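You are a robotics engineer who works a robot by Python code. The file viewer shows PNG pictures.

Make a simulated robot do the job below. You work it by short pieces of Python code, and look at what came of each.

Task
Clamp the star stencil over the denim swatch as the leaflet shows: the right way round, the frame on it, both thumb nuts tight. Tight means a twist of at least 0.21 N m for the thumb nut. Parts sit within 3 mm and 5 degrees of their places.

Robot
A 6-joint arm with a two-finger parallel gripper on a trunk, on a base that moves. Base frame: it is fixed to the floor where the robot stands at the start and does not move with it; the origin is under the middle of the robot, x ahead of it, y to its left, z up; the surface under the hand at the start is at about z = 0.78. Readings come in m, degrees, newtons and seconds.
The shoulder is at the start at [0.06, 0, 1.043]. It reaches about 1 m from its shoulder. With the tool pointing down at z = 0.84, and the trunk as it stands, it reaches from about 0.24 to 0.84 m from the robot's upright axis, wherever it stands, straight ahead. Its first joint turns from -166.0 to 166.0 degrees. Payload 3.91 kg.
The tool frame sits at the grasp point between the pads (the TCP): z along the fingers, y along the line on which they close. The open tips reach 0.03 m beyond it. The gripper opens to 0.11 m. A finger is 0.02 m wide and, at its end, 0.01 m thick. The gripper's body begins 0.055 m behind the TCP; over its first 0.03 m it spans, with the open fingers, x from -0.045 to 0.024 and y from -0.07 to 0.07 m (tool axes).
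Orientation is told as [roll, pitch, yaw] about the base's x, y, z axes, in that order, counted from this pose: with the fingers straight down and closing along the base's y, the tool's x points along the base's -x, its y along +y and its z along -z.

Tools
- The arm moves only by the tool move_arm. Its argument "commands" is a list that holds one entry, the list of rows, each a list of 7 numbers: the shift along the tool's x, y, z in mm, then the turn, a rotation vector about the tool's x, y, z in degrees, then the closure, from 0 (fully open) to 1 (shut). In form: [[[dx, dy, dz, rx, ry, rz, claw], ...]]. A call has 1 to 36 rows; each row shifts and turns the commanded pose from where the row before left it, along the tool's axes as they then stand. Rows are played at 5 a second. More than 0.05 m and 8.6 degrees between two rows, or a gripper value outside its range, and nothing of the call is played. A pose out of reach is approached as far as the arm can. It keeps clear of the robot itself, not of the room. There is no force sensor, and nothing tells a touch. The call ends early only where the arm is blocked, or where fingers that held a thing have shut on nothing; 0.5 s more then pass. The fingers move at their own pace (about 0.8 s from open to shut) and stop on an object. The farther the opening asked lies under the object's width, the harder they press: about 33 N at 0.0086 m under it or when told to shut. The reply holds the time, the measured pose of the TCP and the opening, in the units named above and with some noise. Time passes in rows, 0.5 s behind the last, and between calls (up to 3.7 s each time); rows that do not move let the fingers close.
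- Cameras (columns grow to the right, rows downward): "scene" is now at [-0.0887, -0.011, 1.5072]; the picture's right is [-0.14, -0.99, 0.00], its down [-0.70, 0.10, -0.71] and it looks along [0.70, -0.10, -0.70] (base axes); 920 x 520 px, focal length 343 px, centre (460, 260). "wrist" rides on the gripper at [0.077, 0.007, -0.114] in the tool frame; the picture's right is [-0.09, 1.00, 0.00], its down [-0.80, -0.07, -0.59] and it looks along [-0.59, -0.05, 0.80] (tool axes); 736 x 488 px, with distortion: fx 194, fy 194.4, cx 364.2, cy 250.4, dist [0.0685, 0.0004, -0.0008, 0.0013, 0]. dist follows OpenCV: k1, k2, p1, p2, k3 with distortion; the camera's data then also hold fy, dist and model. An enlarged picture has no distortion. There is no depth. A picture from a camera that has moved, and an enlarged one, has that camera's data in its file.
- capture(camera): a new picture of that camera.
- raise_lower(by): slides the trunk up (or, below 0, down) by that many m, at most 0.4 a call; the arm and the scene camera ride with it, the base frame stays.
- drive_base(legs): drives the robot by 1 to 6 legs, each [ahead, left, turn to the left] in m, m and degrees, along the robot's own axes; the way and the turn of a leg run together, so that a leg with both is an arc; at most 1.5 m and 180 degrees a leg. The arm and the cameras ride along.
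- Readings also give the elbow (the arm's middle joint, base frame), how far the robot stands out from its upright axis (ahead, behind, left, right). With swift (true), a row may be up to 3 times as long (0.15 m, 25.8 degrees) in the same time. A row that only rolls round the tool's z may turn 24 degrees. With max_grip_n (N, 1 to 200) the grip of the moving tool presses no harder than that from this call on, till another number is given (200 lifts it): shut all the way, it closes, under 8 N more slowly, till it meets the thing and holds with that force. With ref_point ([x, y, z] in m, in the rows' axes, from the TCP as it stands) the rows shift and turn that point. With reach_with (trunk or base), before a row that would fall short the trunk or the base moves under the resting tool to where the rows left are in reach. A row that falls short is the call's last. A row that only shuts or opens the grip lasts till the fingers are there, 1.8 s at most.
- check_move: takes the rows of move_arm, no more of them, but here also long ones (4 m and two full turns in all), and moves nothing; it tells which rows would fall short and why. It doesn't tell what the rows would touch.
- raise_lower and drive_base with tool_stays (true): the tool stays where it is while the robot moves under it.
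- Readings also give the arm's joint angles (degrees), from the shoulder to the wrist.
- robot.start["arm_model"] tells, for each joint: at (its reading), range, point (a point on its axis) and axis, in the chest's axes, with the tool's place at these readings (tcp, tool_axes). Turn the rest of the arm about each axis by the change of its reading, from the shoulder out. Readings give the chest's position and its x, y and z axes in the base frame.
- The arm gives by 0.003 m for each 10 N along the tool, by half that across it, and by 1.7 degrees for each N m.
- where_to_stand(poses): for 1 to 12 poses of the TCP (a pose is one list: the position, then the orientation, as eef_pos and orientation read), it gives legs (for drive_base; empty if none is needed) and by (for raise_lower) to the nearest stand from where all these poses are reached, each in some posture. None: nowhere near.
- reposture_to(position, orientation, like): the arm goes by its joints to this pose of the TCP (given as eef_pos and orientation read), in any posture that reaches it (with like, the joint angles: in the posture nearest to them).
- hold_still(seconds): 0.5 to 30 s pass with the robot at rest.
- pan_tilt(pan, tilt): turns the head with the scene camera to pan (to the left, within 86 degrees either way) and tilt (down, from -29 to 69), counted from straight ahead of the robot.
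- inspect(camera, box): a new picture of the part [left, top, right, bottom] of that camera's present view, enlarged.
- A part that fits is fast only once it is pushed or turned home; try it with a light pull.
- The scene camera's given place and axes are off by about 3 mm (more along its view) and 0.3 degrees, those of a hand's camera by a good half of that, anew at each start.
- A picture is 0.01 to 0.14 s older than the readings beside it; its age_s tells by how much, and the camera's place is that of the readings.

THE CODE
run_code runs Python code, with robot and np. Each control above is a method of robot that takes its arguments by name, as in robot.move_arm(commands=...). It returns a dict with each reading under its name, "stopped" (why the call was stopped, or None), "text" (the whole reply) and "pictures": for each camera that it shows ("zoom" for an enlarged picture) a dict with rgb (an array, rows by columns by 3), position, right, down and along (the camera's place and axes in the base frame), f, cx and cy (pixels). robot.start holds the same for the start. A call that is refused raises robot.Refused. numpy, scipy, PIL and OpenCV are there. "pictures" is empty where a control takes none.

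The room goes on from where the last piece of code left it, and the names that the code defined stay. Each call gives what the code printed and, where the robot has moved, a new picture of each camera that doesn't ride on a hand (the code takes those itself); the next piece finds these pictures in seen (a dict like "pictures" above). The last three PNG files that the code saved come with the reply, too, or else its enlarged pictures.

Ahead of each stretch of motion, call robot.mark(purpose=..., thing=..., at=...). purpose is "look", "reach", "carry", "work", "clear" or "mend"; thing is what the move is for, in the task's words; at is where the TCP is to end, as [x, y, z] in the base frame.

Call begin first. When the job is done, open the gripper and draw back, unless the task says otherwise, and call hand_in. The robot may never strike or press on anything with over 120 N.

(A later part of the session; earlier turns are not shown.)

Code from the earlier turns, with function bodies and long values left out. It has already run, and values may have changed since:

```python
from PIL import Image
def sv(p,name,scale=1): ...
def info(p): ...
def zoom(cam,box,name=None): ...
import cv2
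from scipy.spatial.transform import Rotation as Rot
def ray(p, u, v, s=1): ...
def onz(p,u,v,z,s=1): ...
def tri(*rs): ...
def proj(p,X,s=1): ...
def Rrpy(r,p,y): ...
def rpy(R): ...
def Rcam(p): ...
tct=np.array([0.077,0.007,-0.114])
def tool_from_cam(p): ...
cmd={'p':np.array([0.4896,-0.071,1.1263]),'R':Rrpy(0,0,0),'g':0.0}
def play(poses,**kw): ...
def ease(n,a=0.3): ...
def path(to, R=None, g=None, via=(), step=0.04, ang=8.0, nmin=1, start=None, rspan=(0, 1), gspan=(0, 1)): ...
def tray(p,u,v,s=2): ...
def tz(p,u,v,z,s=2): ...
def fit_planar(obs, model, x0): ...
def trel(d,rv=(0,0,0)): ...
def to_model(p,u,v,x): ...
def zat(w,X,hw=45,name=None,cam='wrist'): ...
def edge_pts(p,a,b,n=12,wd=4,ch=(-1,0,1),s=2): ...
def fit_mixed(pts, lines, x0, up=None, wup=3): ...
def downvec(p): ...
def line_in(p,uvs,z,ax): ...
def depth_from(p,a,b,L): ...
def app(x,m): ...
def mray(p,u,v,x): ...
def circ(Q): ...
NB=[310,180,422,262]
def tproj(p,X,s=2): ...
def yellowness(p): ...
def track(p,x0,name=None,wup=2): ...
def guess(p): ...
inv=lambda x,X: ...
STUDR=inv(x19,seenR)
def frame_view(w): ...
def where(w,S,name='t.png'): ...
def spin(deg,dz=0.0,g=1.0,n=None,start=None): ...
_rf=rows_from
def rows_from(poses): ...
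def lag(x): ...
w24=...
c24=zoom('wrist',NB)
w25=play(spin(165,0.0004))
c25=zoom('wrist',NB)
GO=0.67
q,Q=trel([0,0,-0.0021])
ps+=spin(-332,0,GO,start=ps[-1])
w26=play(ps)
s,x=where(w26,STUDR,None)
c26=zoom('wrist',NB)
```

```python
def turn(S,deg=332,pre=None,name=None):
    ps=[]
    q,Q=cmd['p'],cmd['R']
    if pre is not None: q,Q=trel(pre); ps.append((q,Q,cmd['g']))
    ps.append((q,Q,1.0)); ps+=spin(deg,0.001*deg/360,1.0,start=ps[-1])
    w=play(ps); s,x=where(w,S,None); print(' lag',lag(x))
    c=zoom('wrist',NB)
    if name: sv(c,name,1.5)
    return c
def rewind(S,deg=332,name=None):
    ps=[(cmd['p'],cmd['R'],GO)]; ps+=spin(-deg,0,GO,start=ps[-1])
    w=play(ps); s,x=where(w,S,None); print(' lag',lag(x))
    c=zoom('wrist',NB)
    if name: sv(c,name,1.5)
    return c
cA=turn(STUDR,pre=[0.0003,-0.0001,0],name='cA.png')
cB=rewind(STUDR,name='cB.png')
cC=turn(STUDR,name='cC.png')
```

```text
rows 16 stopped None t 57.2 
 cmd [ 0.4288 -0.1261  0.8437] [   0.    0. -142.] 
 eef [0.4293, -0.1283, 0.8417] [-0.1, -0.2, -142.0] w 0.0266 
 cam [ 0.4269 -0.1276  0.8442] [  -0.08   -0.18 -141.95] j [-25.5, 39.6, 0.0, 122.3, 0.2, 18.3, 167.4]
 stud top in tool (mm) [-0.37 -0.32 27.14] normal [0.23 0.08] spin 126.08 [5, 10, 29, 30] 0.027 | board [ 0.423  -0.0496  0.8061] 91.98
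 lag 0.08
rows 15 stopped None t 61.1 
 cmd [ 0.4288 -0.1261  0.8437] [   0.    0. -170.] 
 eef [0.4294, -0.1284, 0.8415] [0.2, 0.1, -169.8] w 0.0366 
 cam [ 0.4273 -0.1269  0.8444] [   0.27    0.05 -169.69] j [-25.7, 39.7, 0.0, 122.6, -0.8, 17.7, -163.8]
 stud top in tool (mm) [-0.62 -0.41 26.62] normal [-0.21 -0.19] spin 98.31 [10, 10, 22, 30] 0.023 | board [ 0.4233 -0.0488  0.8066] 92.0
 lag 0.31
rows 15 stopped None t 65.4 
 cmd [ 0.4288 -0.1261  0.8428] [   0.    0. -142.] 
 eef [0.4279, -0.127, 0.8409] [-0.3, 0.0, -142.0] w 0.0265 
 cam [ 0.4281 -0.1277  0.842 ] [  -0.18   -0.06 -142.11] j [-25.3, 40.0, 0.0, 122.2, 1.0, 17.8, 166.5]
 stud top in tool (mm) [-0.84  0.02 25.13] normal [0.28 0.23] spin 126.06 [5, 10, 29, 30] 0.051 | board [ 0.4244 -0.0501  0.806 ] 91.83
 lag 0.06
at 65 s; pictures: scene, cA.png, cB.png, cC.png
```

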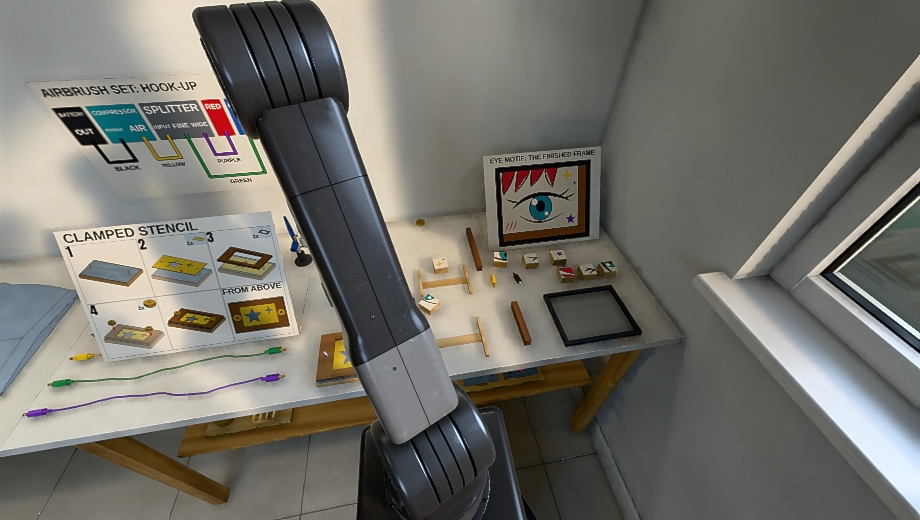

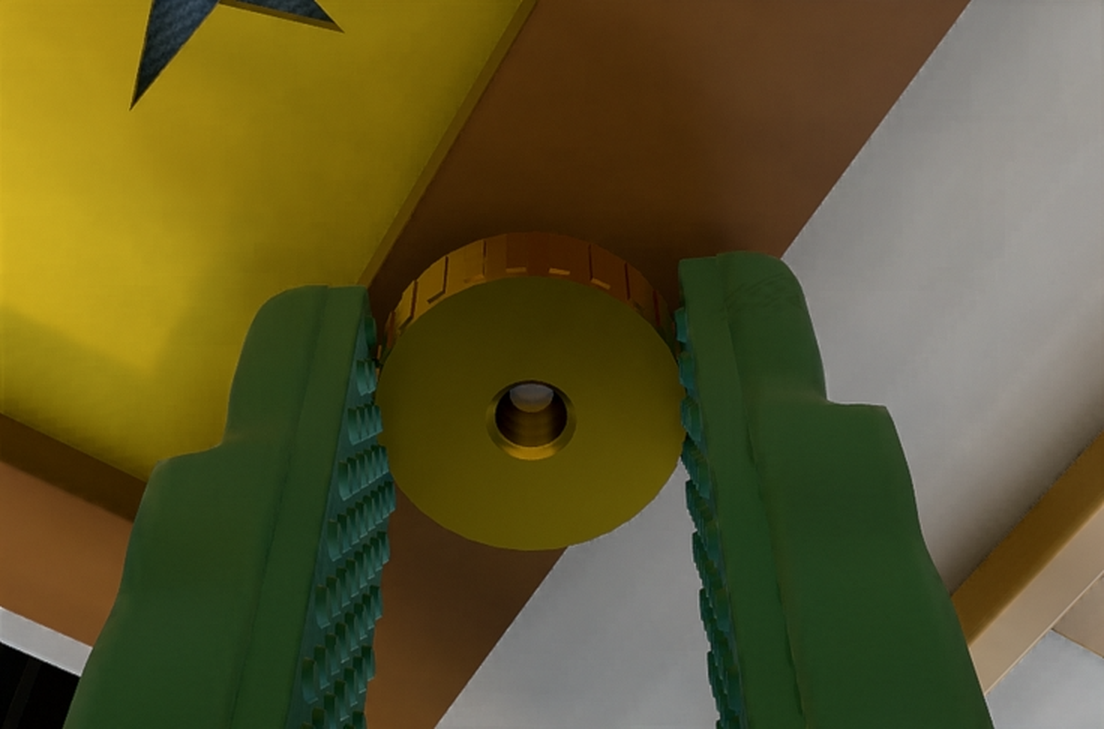

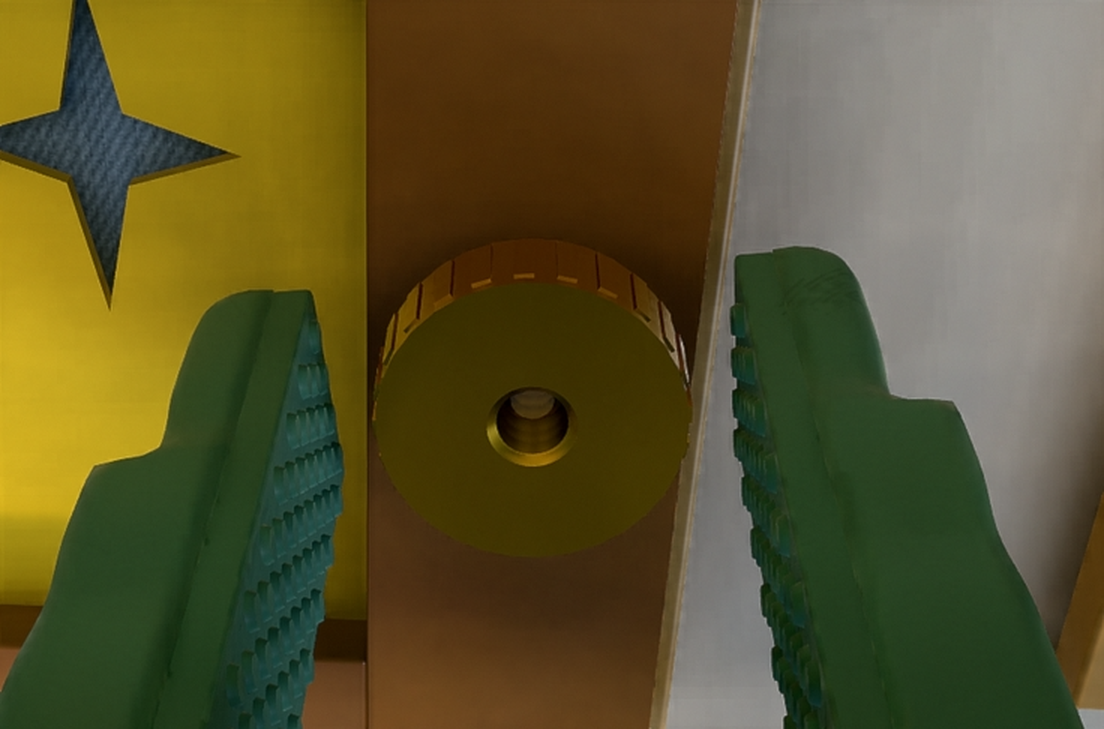

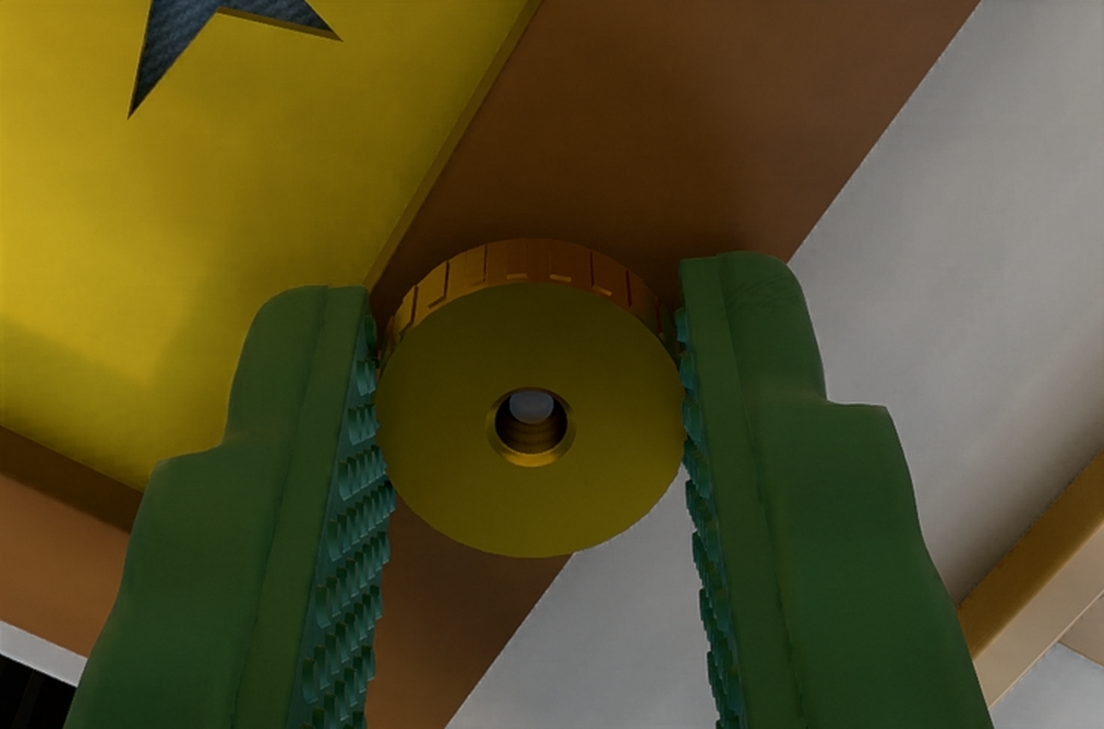

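```python
cA=rewind(STUDR)
cB=turn(STUDR,name='cA.png')
cC=rewind(STUDR,name='cB.png')
cD=turn(STUDR,name='cC.png')
```

```text
rows 15 stopped None t 69.3 
 cmd [ 0.4288 -0.1261  0.8428] [   0.    0. -170.] 
 eef [0.4278, -0.1269, 0.8409] [0.4, -0.2, -169.8] w 0.0366 
 cam [ 0.4265 -0.1273  0.8418] [   0.27   -0.29 -169.83] j [-25.7, 40.0, 0.0, 122.4, -0.6, 17.8, -163.9]
 stud top in tool (mm) [-0.26 -0.24 24.92] normal [ 0.02 -0.2 ] spin 98.15 [10, 10, 22, 30] 0.024 | board [ 0.4227 -0.0493  0.8057] 92.03
 lag 0.15
rows 15 stopped None t 73.7 
 cmd [ 0.4288 -0.1261  0.8418] [   0.    0. -142.] 
 eef [0.4281, -0.1274, 0.8402] [-0.1, -0.3, -141.9] w 0.0266 
 cam [ 0.4271 -0.1275  0.8405] [  -0.01   -0.41 -141.83] j [-25.6, 40.3, 0.0, 122.2, 0.1, 17.8, 167.3]
 stud top in tool (mm) [-0.29 -0.35 23.82] normal [0.34 0.02] spin 126.4 [5, 10, 29, 30] 0.023 | board [ 0.4235 -0.0495  0.8056] 91.78
 lag 0.4
rows 15 stopped None t 77.6 
 cmd [ 0.4288 -0.1261  0.8418] [   0.    0. -170.] 
 eef [0.4282, -0.127, 0.8405] [0.1, -0.2, -169.9] w 0.0365 
 cam [ 0.4271 -0.127   0.84  ] [   0.1    -0.35 -169.89] j [-25.7, 40.2, 0.0, 122.3, -0.1, 17.7, -164.4]
 stud top in tool (mm) [-0.23  0.08 23.92] normal [ 0.03 -0.04] spin 98.18 [10, 10, 21, 30] 0.021 | board [ 0.4235 -0.0492  0.8049] 91.93
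 lag 0.18
rows 15 stopped None t 82.0 
 cmd [ 0.4288 -0.1261  0.8409] [   0.    0. -142.] 
 eef [0.4288, -0.1263, 0.8375] [-0.2, -0.2, -141.7] w 0.027 
 cam [ 0.4281 -0.1269  0.8389] [  -0.18   -0.14 -141.65] j [-25.5, 40.6, 0.0, 122.1, 0.8, 17.4, 166.5]
 stud top in tool (mm) [-1.07 -0.3  22.28] normal [0.09 0.19] spin 126.34 [5, 10, 29, 30] 0.026 | board [ 0.4237 -0.0493  0.8056] 92.01
 lag 0.34
at 82 s; pictures: scene, cA.png, cB.png, cC.png
```

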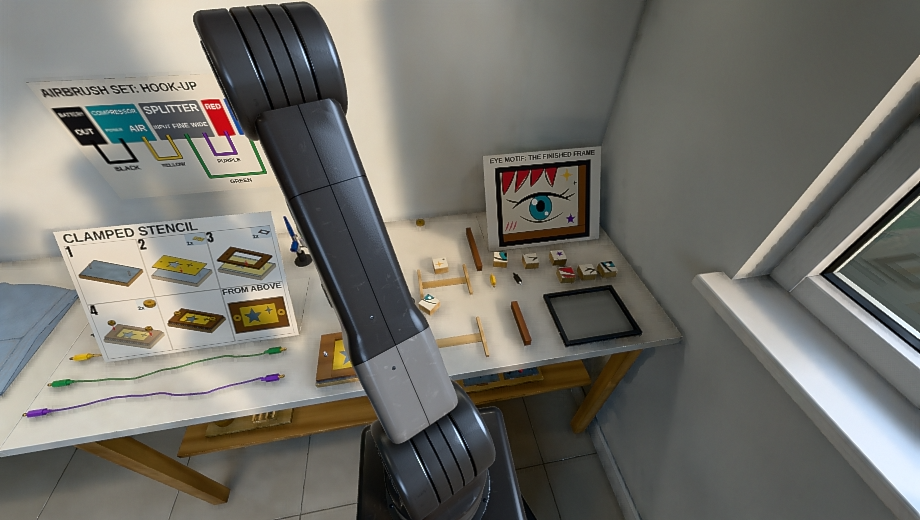

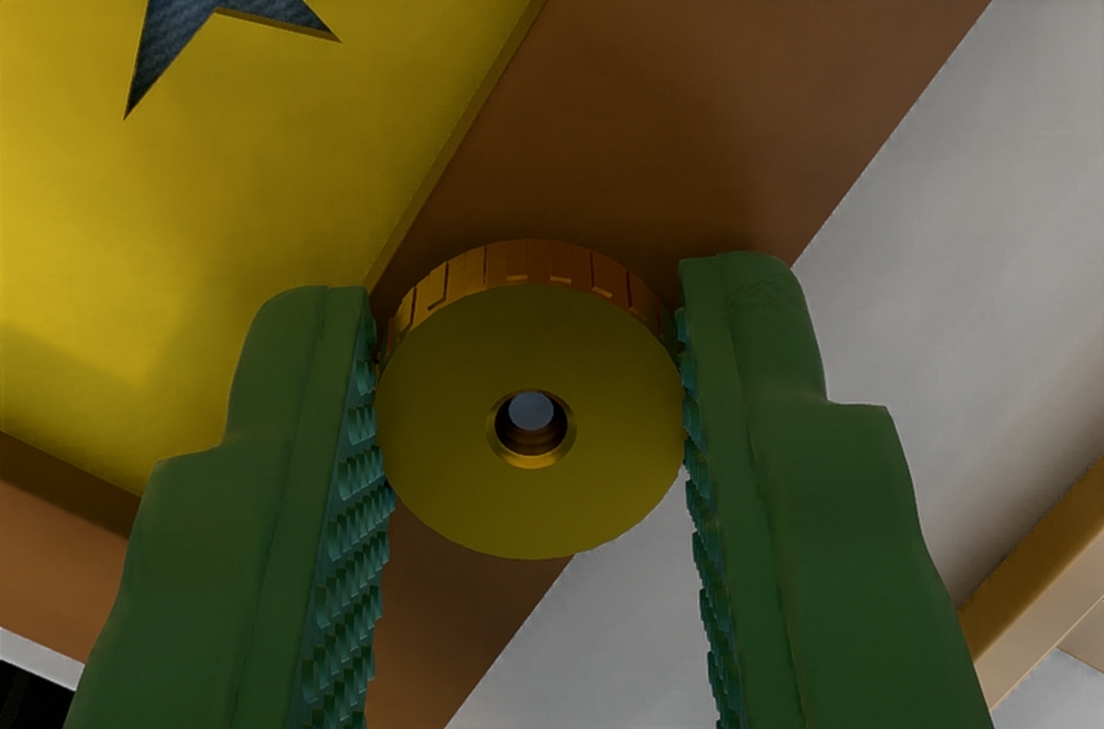

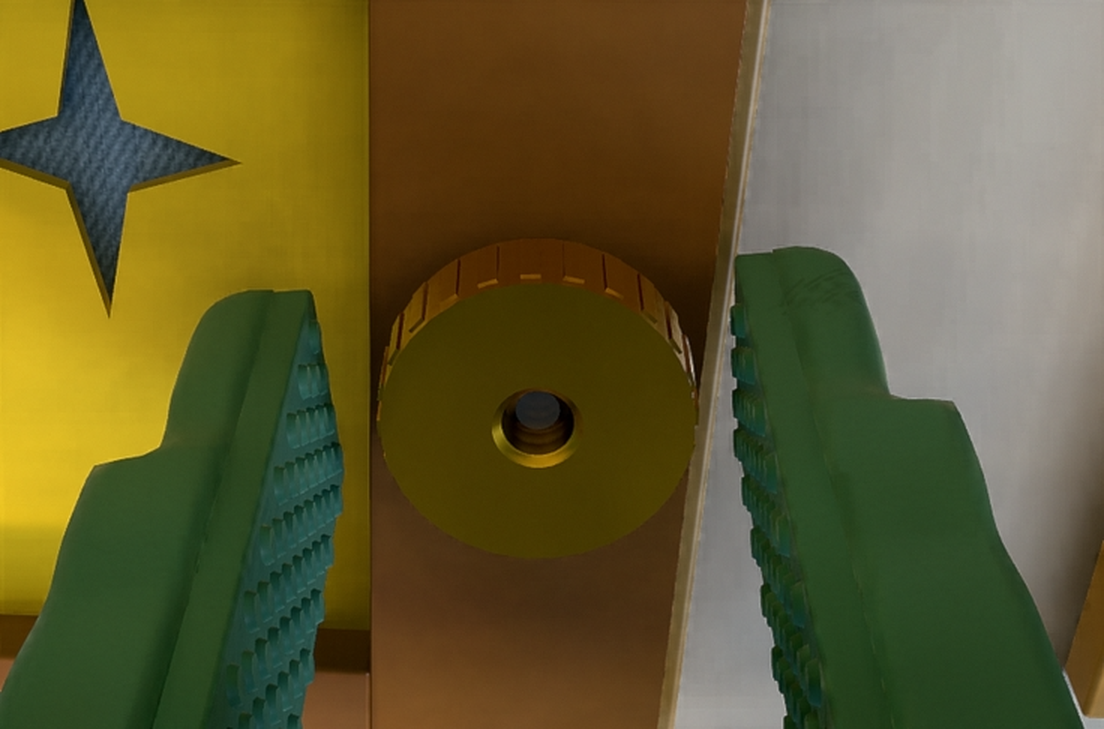

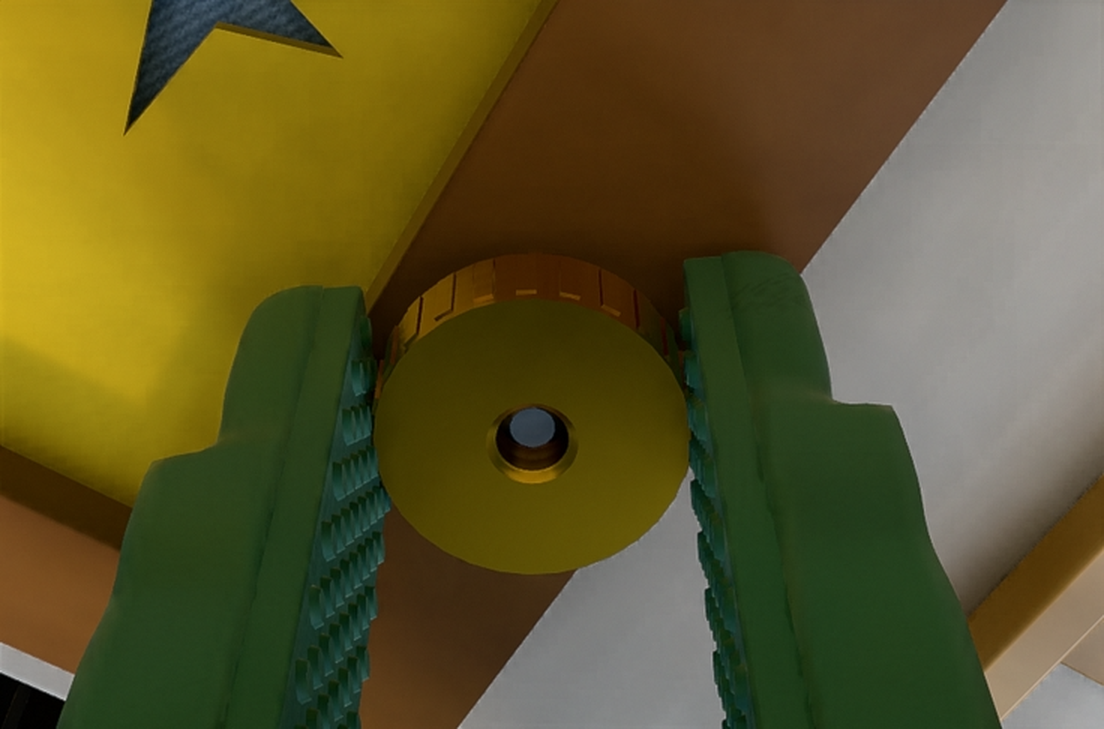

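```python
hz=zoom('wrist',[344,216,384,244]); info(hz); sv(hz,'hz.png',2)
def depth_in_bore(p,hole,stud,ztop,s):
    a=tz(p,*hole,ztop,s); d=tray(p,*stud,s); t=(a[0]-tct[0])/d[0]; return a,(tct+t*d)[2]-ztop
print(depth_in_bore(cD,(532,443),(532,427),0.0195,1.5),depth_in_bore(cB,(531,428),(531,411),0.0205,1.5))
crop=lambda c,cx,cy: cv2.resize(c['rgb'][cy-40:cy+40,cx-40:cx+40],None,fx=6,fy=6,interpolation=cv2.INTER_CUBIC)
I=np.hstack([crop(cA,355,285),crop(cB,354,285),crop(cD,355,295)]); Image.fromarray(np.clip(I*2.0,0,255).astype(np.uint8)).save('cmp.png')
s27=zoom('scene',[290,315,390,395]); sv(s27,'s27.png',1)
```

```text
{'position': array([ 0.4933, -0.0847,  0.9527]), 'right': array([ 0.5486, -0.836 , -0.0037]), 'down': array([-0.6702, -0.4425,  0.5959]), 'along': array([-0.4999, -0.3244, -0.8031]), 'f': 3225.3, 'cx': 371.1, 'cy': 581.0, 'age_s': 0.052, 'rgb': (486, 736, 3)}
(array([-0.0011, -0.0005,  0.0195]), np.float64(0.002815410366709129)) (array([-0.0001, -0.0005,  0.0205]), np.float64(0.00304109896833513))
at 82 s; pictures: hz.png, cmp.png, s27.png
```

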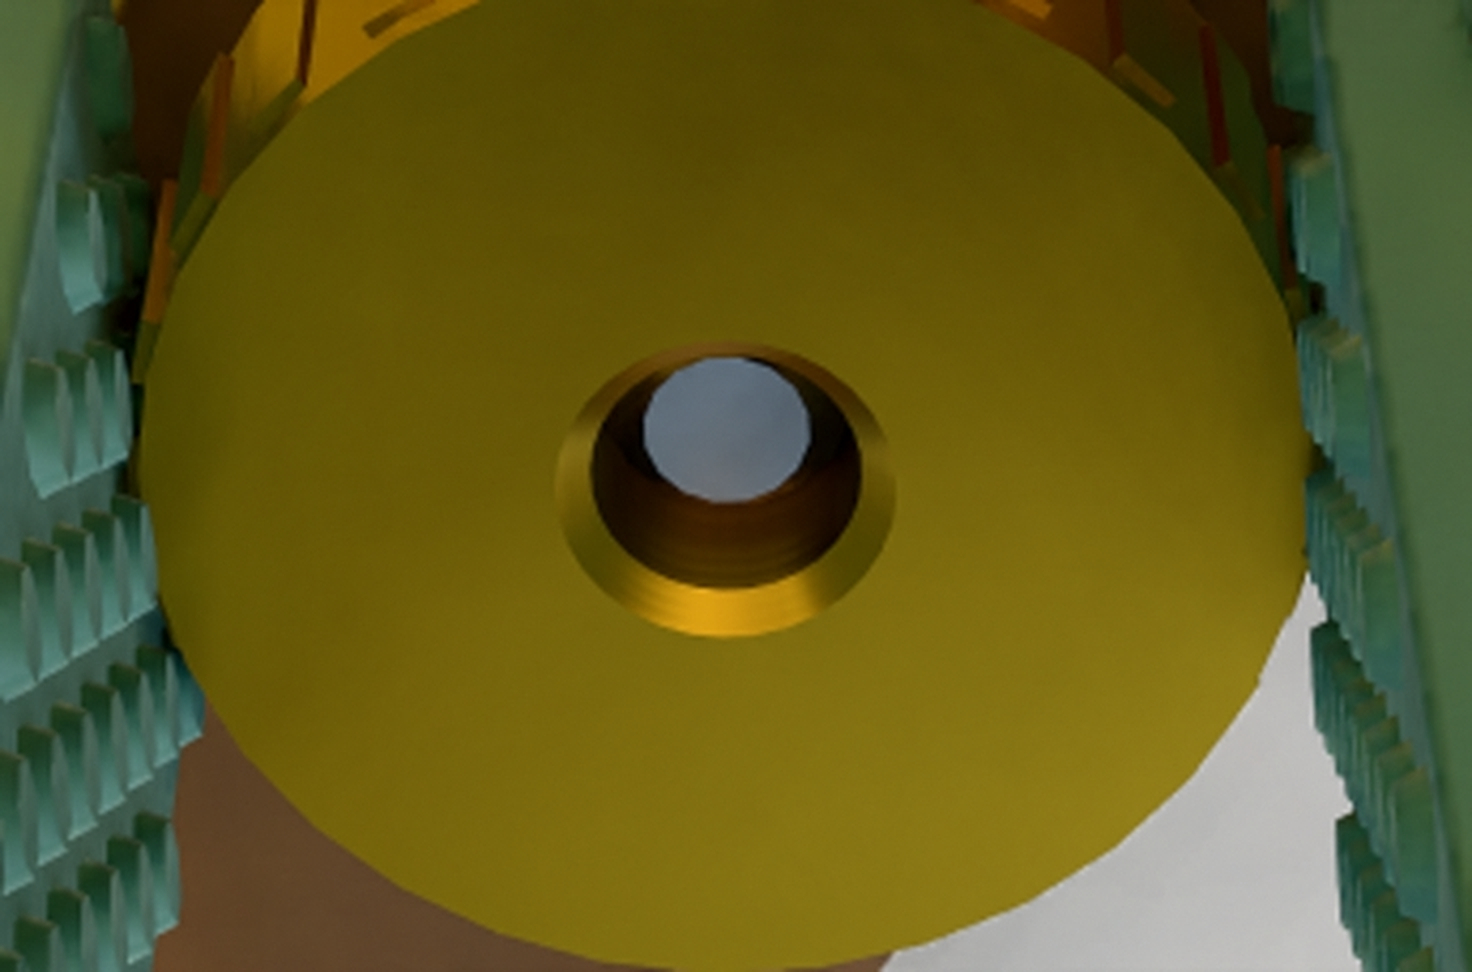

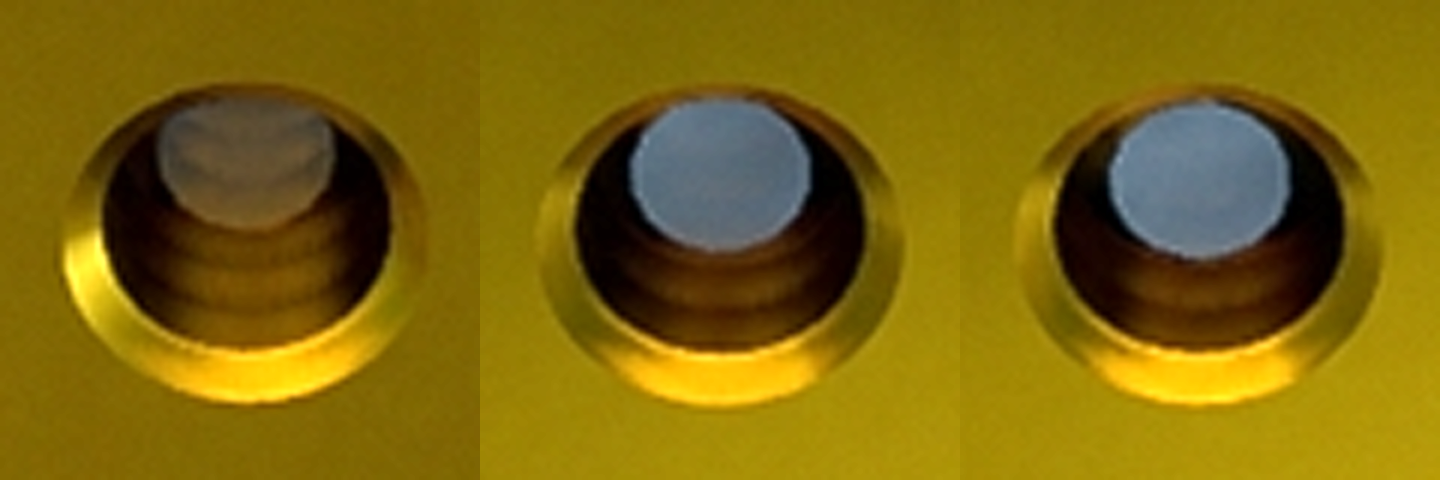

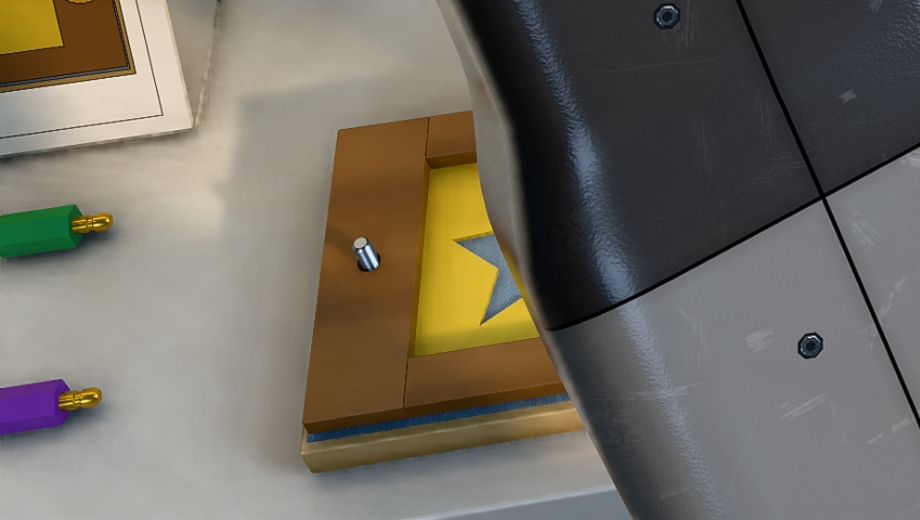

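```python
ps=[(cmd['p'],cmd['R'],GO)]; ps+=spin(-47,-0.0015,GO,start=ps[-1])
ps+=[(ps[-1][0],ps[-1][1],1.0)]
w=play(ps,max_grip_n=200); s,x=where(w,STUDR,None); print(' lag',lag(x))
t0=zoom('wrist',NB); sv(t0,'t0.png',2)
w=play(spin(6,0,1.0,n=2)); s,x=where(w,STUDR); print(' lag',lag(x))
t1=zoom('wrist',NB); sv(t1,'t1.png',2)
```

```text
rows 4 stopped None t 84.2 
 cmd [ 0.4288 -0.1261  0.8424] [  0.   0. -95.] 
 eef [0.4279, -0.1283, 0.8391] [-0.1, -0.1, -94.8] w 0.0264 
 cam [ 0.4265 -0.1283  0.8406] [ -0.07  -0.19 -94.9 ] j [-25.6, 40.4, 0.0, 122.5, -0.2, 17.3, 120.7]
 stud top in tool (mm) [ 1.38  0.04 21.3 ] normal [0.16 0.08] spin 173.15 [10, 0, 27, 22] 0.024 | board [ 0.4233 -0.049   0.8082] 91.94
 lag 0.15
rows 2 stopped None t 84.9 
 cmd [ 0.4288 -0.1261  0.8424] [   0.    0. -101.] 
 eef [0.4277, -0.1283, 0.8402] [-0.4, -0.3, -100.2] w 0.0264 
 cam [ 0.4267 -0.1289  0.8408] [  -0.32   -0.37 -100.24] j [-25.7, 40.4, 0.0, 122.3, -0.1, 17.8, 126.0]
 stud top in tool (mm) [ 0.46 -0.17 22.3 ] normal [0.34 0.32] spin 167.87 [10, 0, 29, 22] 0.024 | board [ 0.4233 -0.0506  0.8075] 91.89
 lag 0.87
at 85 s; pictures: scene, t0.png, t.png, t1.png
```

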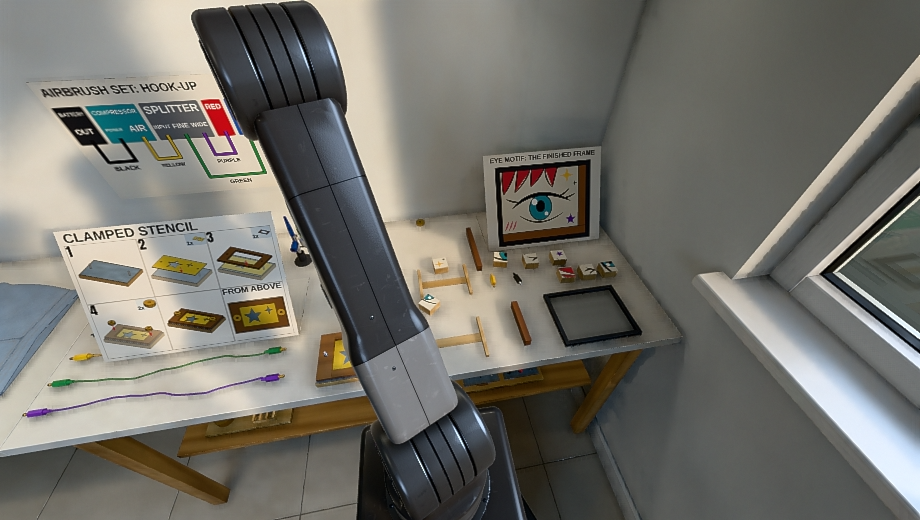

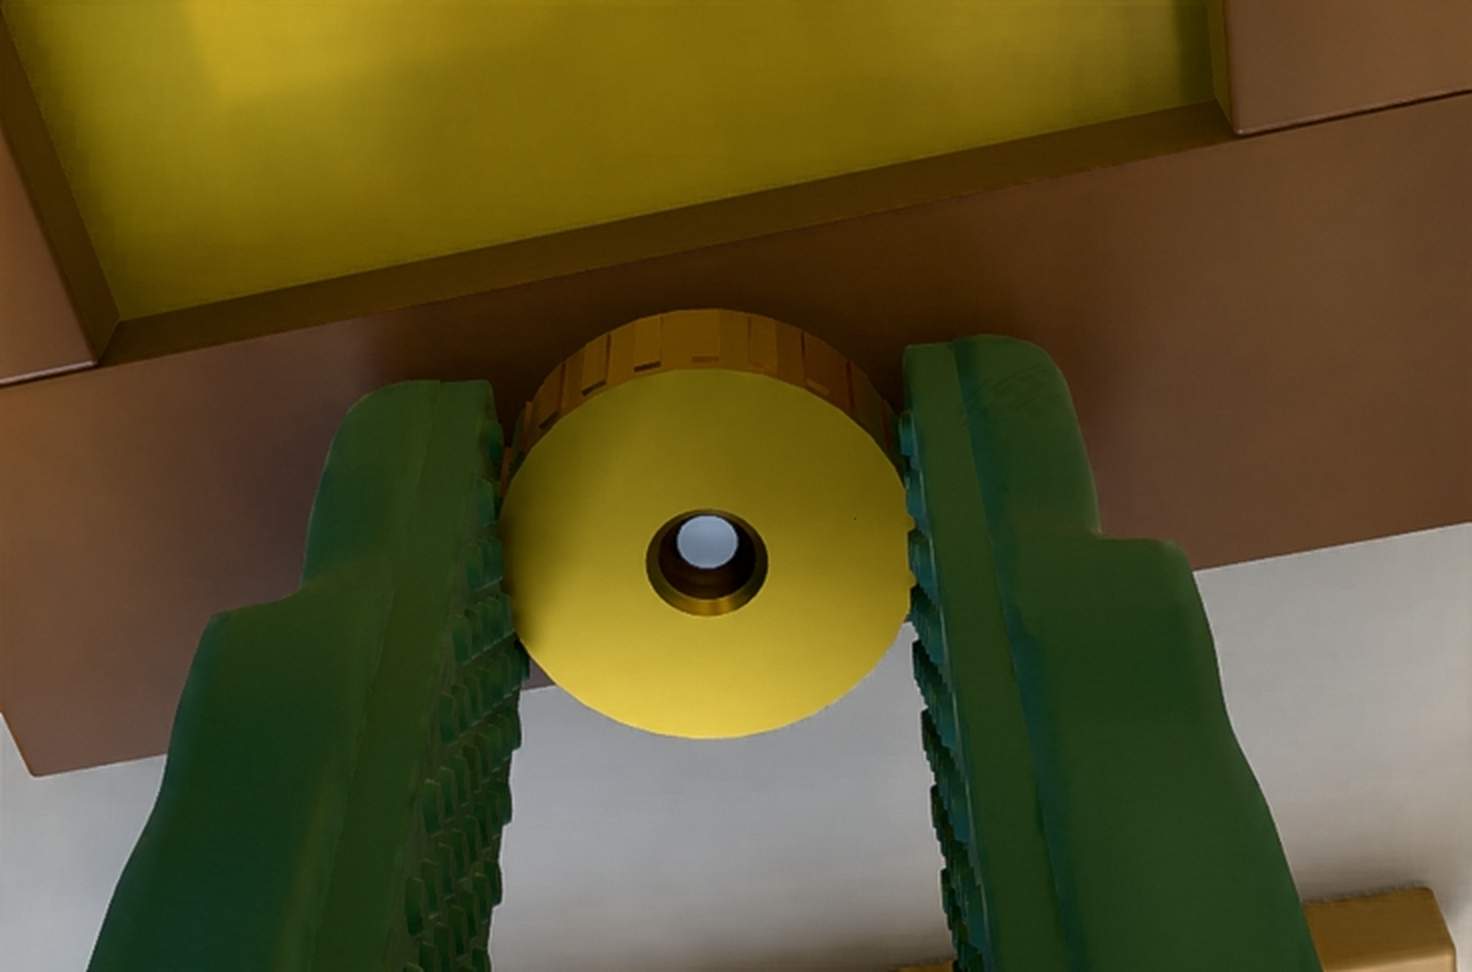

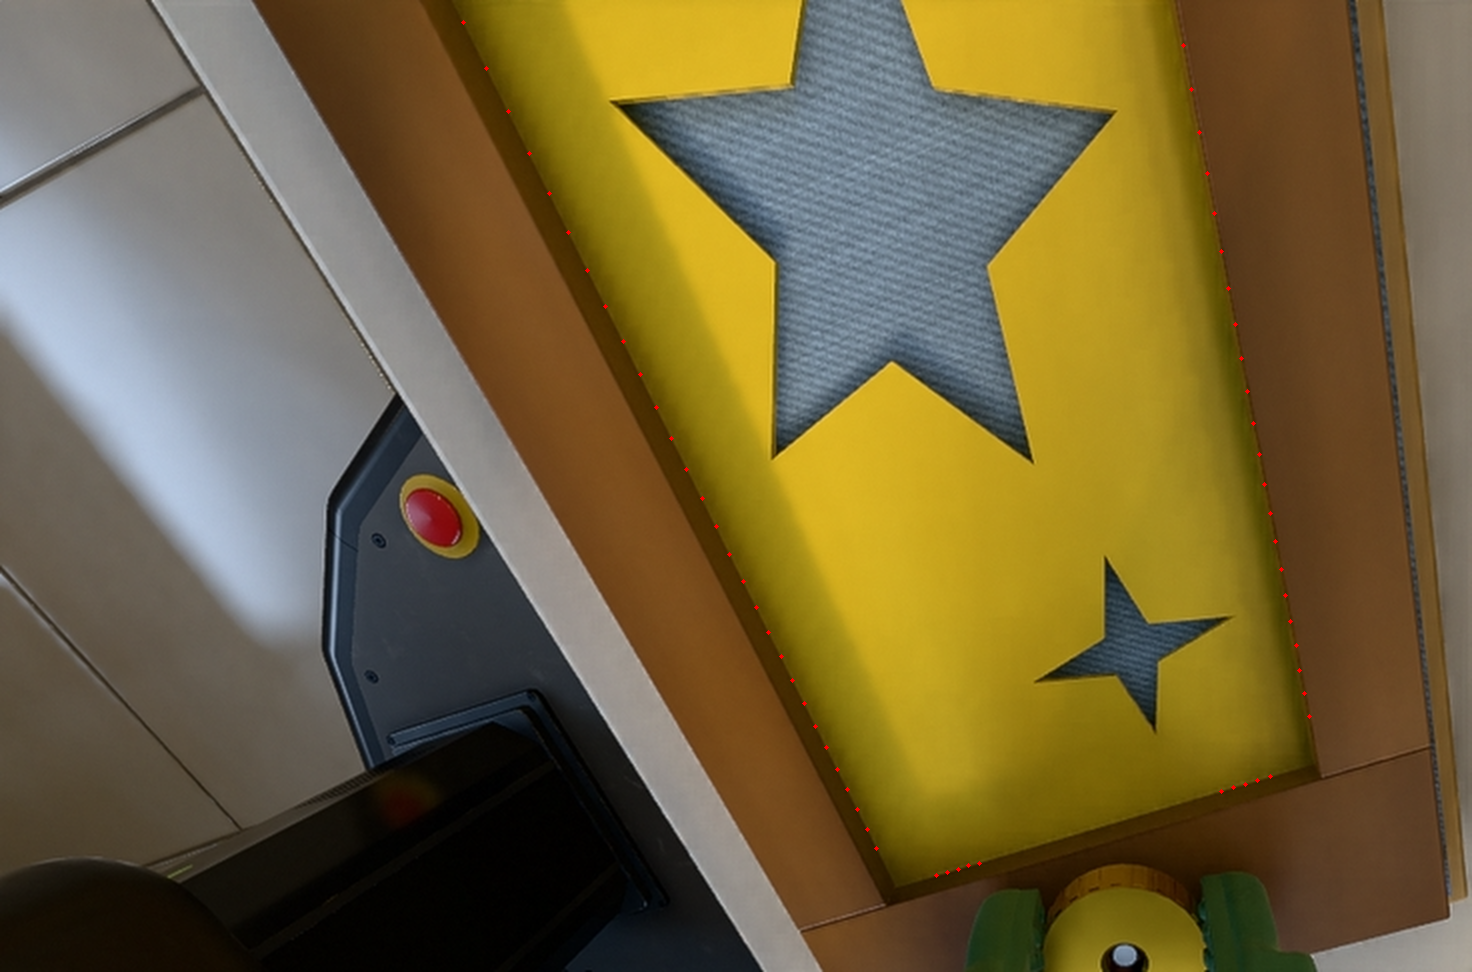

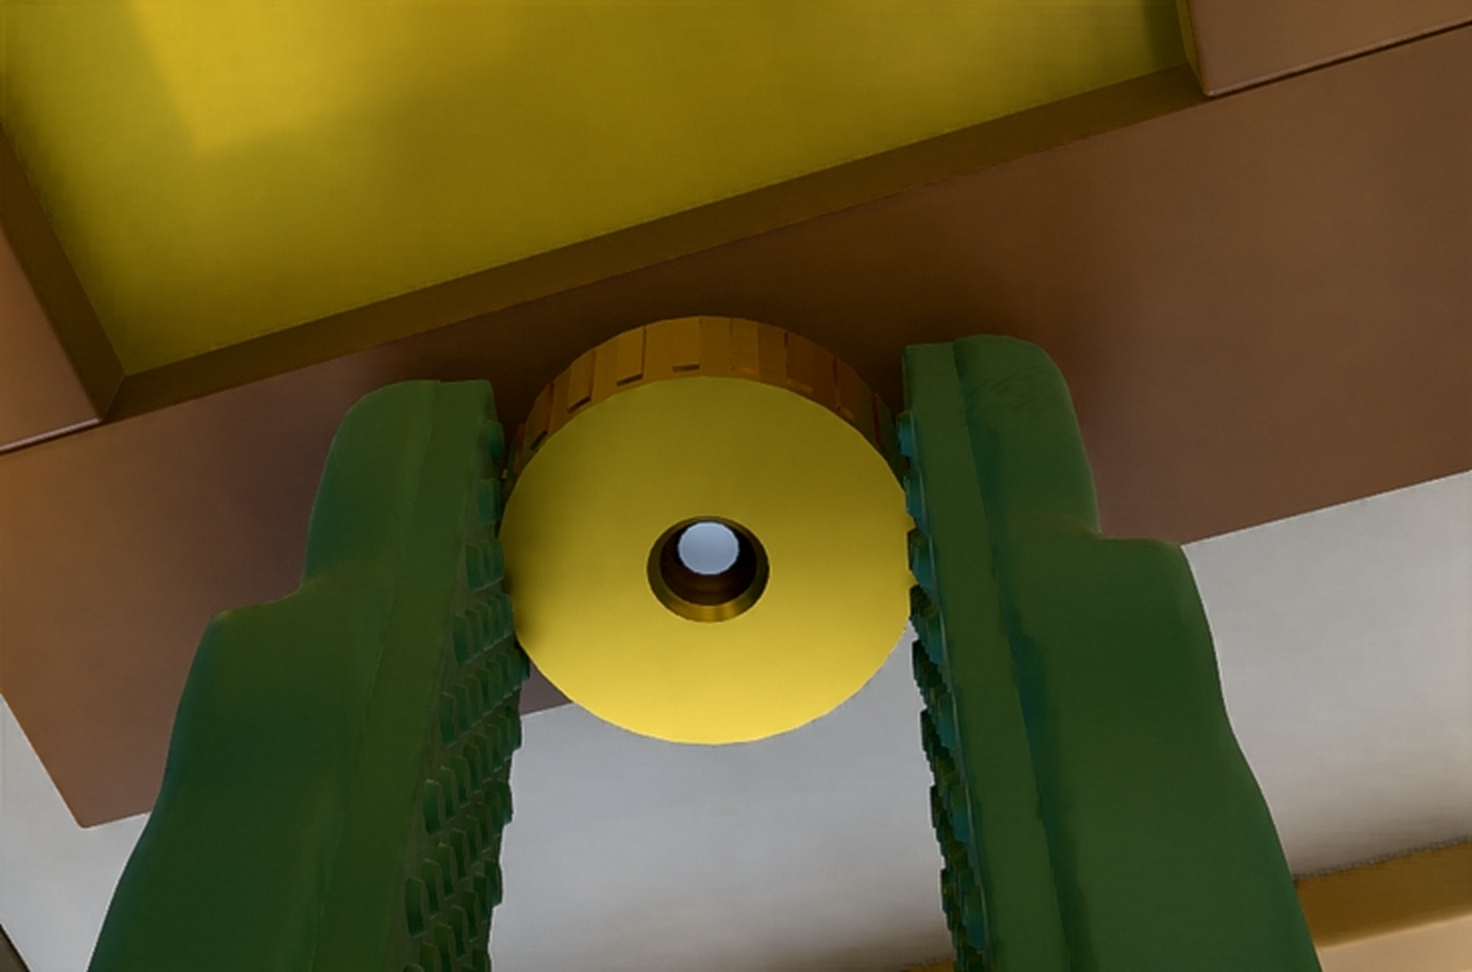

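```python
w=play(spin(10,0,1.0,n=2)); s,x=where(w,STUDR,None); print(' lag',lag(x))
t2=zoom('wrist',NB); sv(t2,'t2.png',2)
```

```text
rows 2 stopped None t 85.6 
 cmd [ 0.4288 -0.1261  0.8424] [   0.    0. -111.] 
 eef [0.4277, -0.1285, 0.8403] [-0.3, -0.1, -110.2] w 0.0266 
 cam [ 0.427  -0.1266  0.8396] [  -0.27   -0.12 -110.23] j [-25.5, 40.3, 0.0, 122.2, 0.5, 17.7, 135.3]
 stud top in tool (mm) [ 0.14 -0.52 23.44] normal [-0.02  0.28] spin 157.86 [10, 3, 30, 23] 0.024 | board [ 0.4232 -0.0483  0.805 ] 91.91
 lag 0.86
at 86 s; pictures: scene, t2.png
```

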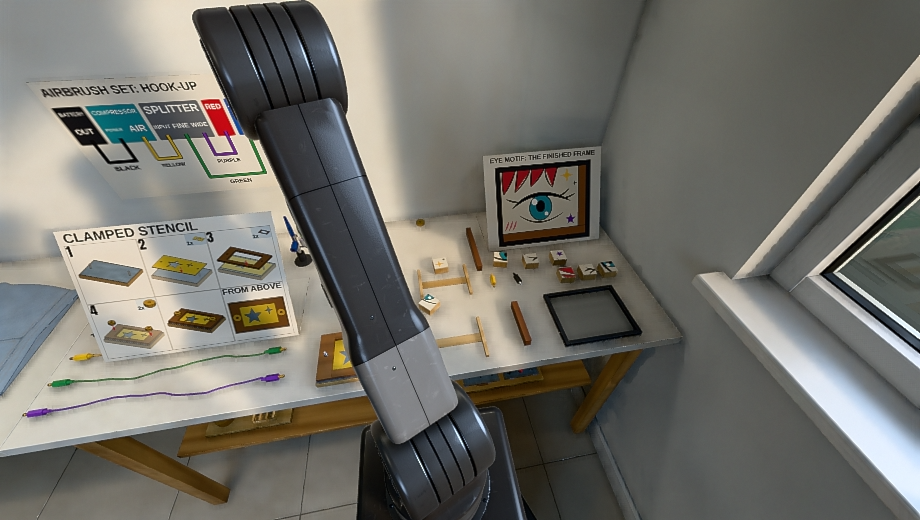

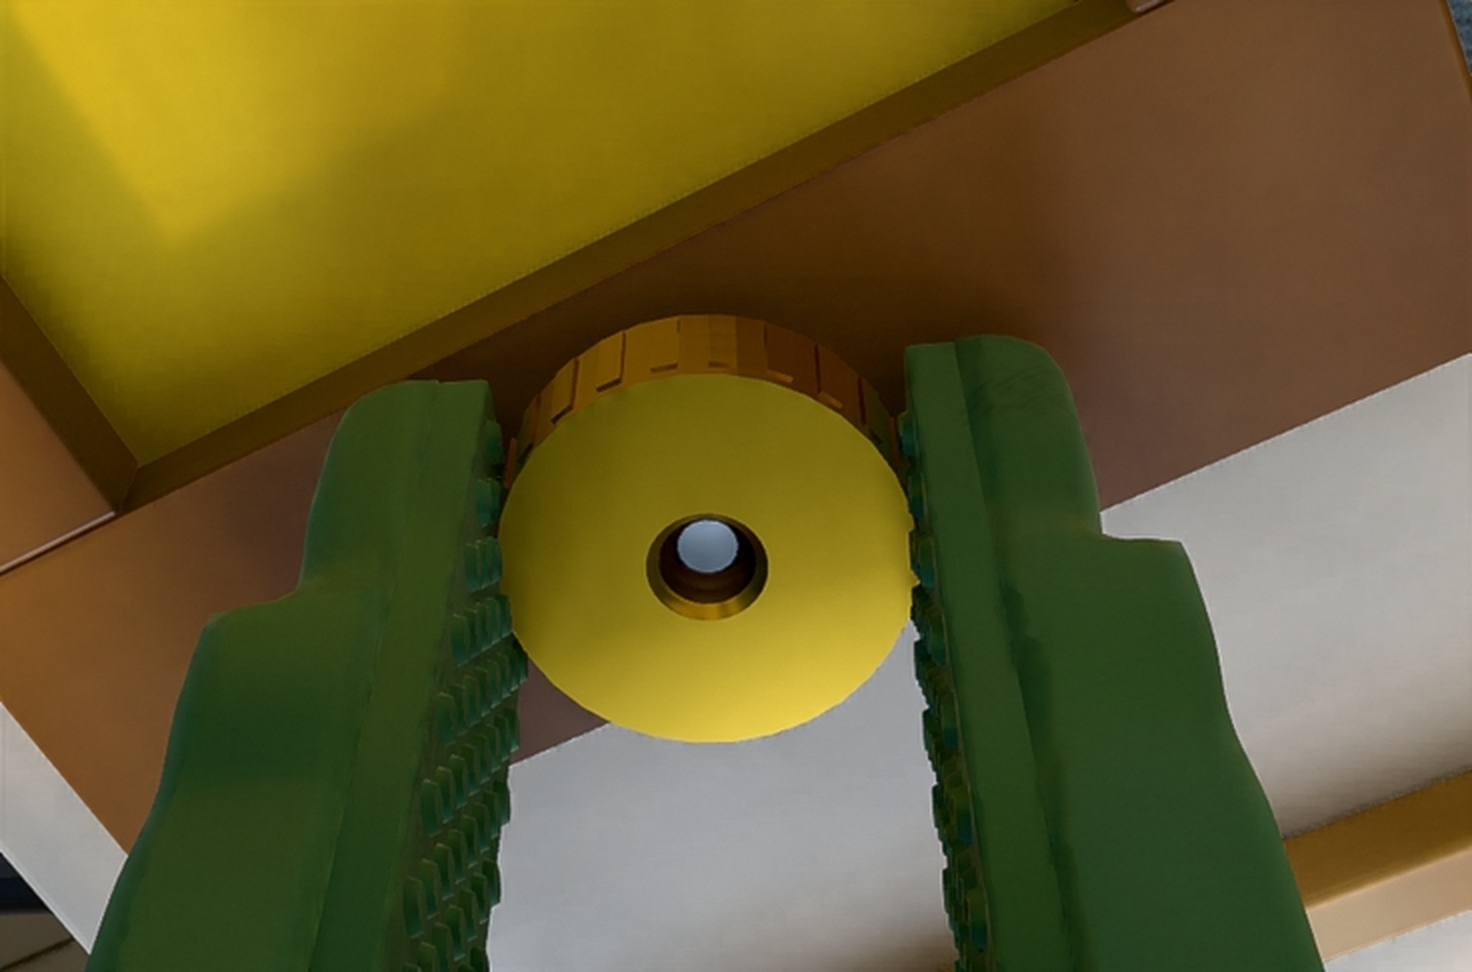

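```python
cmd['p']=cmd['p']+[0,0,-0.0023]
p0=cmd['p'].copy()
RT=Rrpy(0,-18,1.3)
op=[(p0,cmd['R'],0.6)]
ps=path([0.8665,-0.2107,0.858],RT,0.56,via=[p0+[0,0,0.11],[0.80,-0.21,0.95]],step=0.046,ang=8.5,rspan=(0.04,0.95),start=op[0])
print(len(ps),robot.check_move(commands=[rows_from(op+ps+path([0.882,-0.2107,0.812],start=ps[-1]))])['text'])
robot.mark(purpose='clear',thing='thumb nut',at=list(map(float,p0)))
play(op)
t3=zoom('wrist',NB)
robot.mark(purpose='reach',thing='thumb nut',at=[0.881,-0.211,0.814])
w30=play(ps); sv(w30,'w30.png',1.5)
c30=zat(w30,[0.8884,-0.2119,0.792],60,'c30.png')
s30=zoom('scene',[305,315,425,395]); sv(s30,'s30.png',1)
```

```text
19 every row is in reach
rows 1 stopped None t 86.2 
 cmd [ 0.4288 -0.1261  0.8401] [   0.    0. -111.] 
 eef [0.4293, -0.1278, 0.84] [0.0, -0.1, -110.8] w 0.0435 
 cam [ 0.4285 -0.1281  0.8416] [   0.01   -0.11 -110.86] j [-25.5, 40.2, 0.0, 122.3, -0.1, 17.5, 136.4]
rows 19 stopped None t 90.5 
 cmd [ 0.8665 -0.2107  0.858 ] [  0.  -18.    1.3] 
 eef [0.8668, -0.2129, 0.8568] [0.1, -17.9, 1.2] w 0.0465 
 cam [ 0.865  -0.2134  0.8586] [  0.   -17.98   1.2 ] j [-4.2, 65.9, 0.0, 51.8, -1.3, 44.2, 3.8]
at 90 s; pictures: scene, w30.png, c30.png, s30.png
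```

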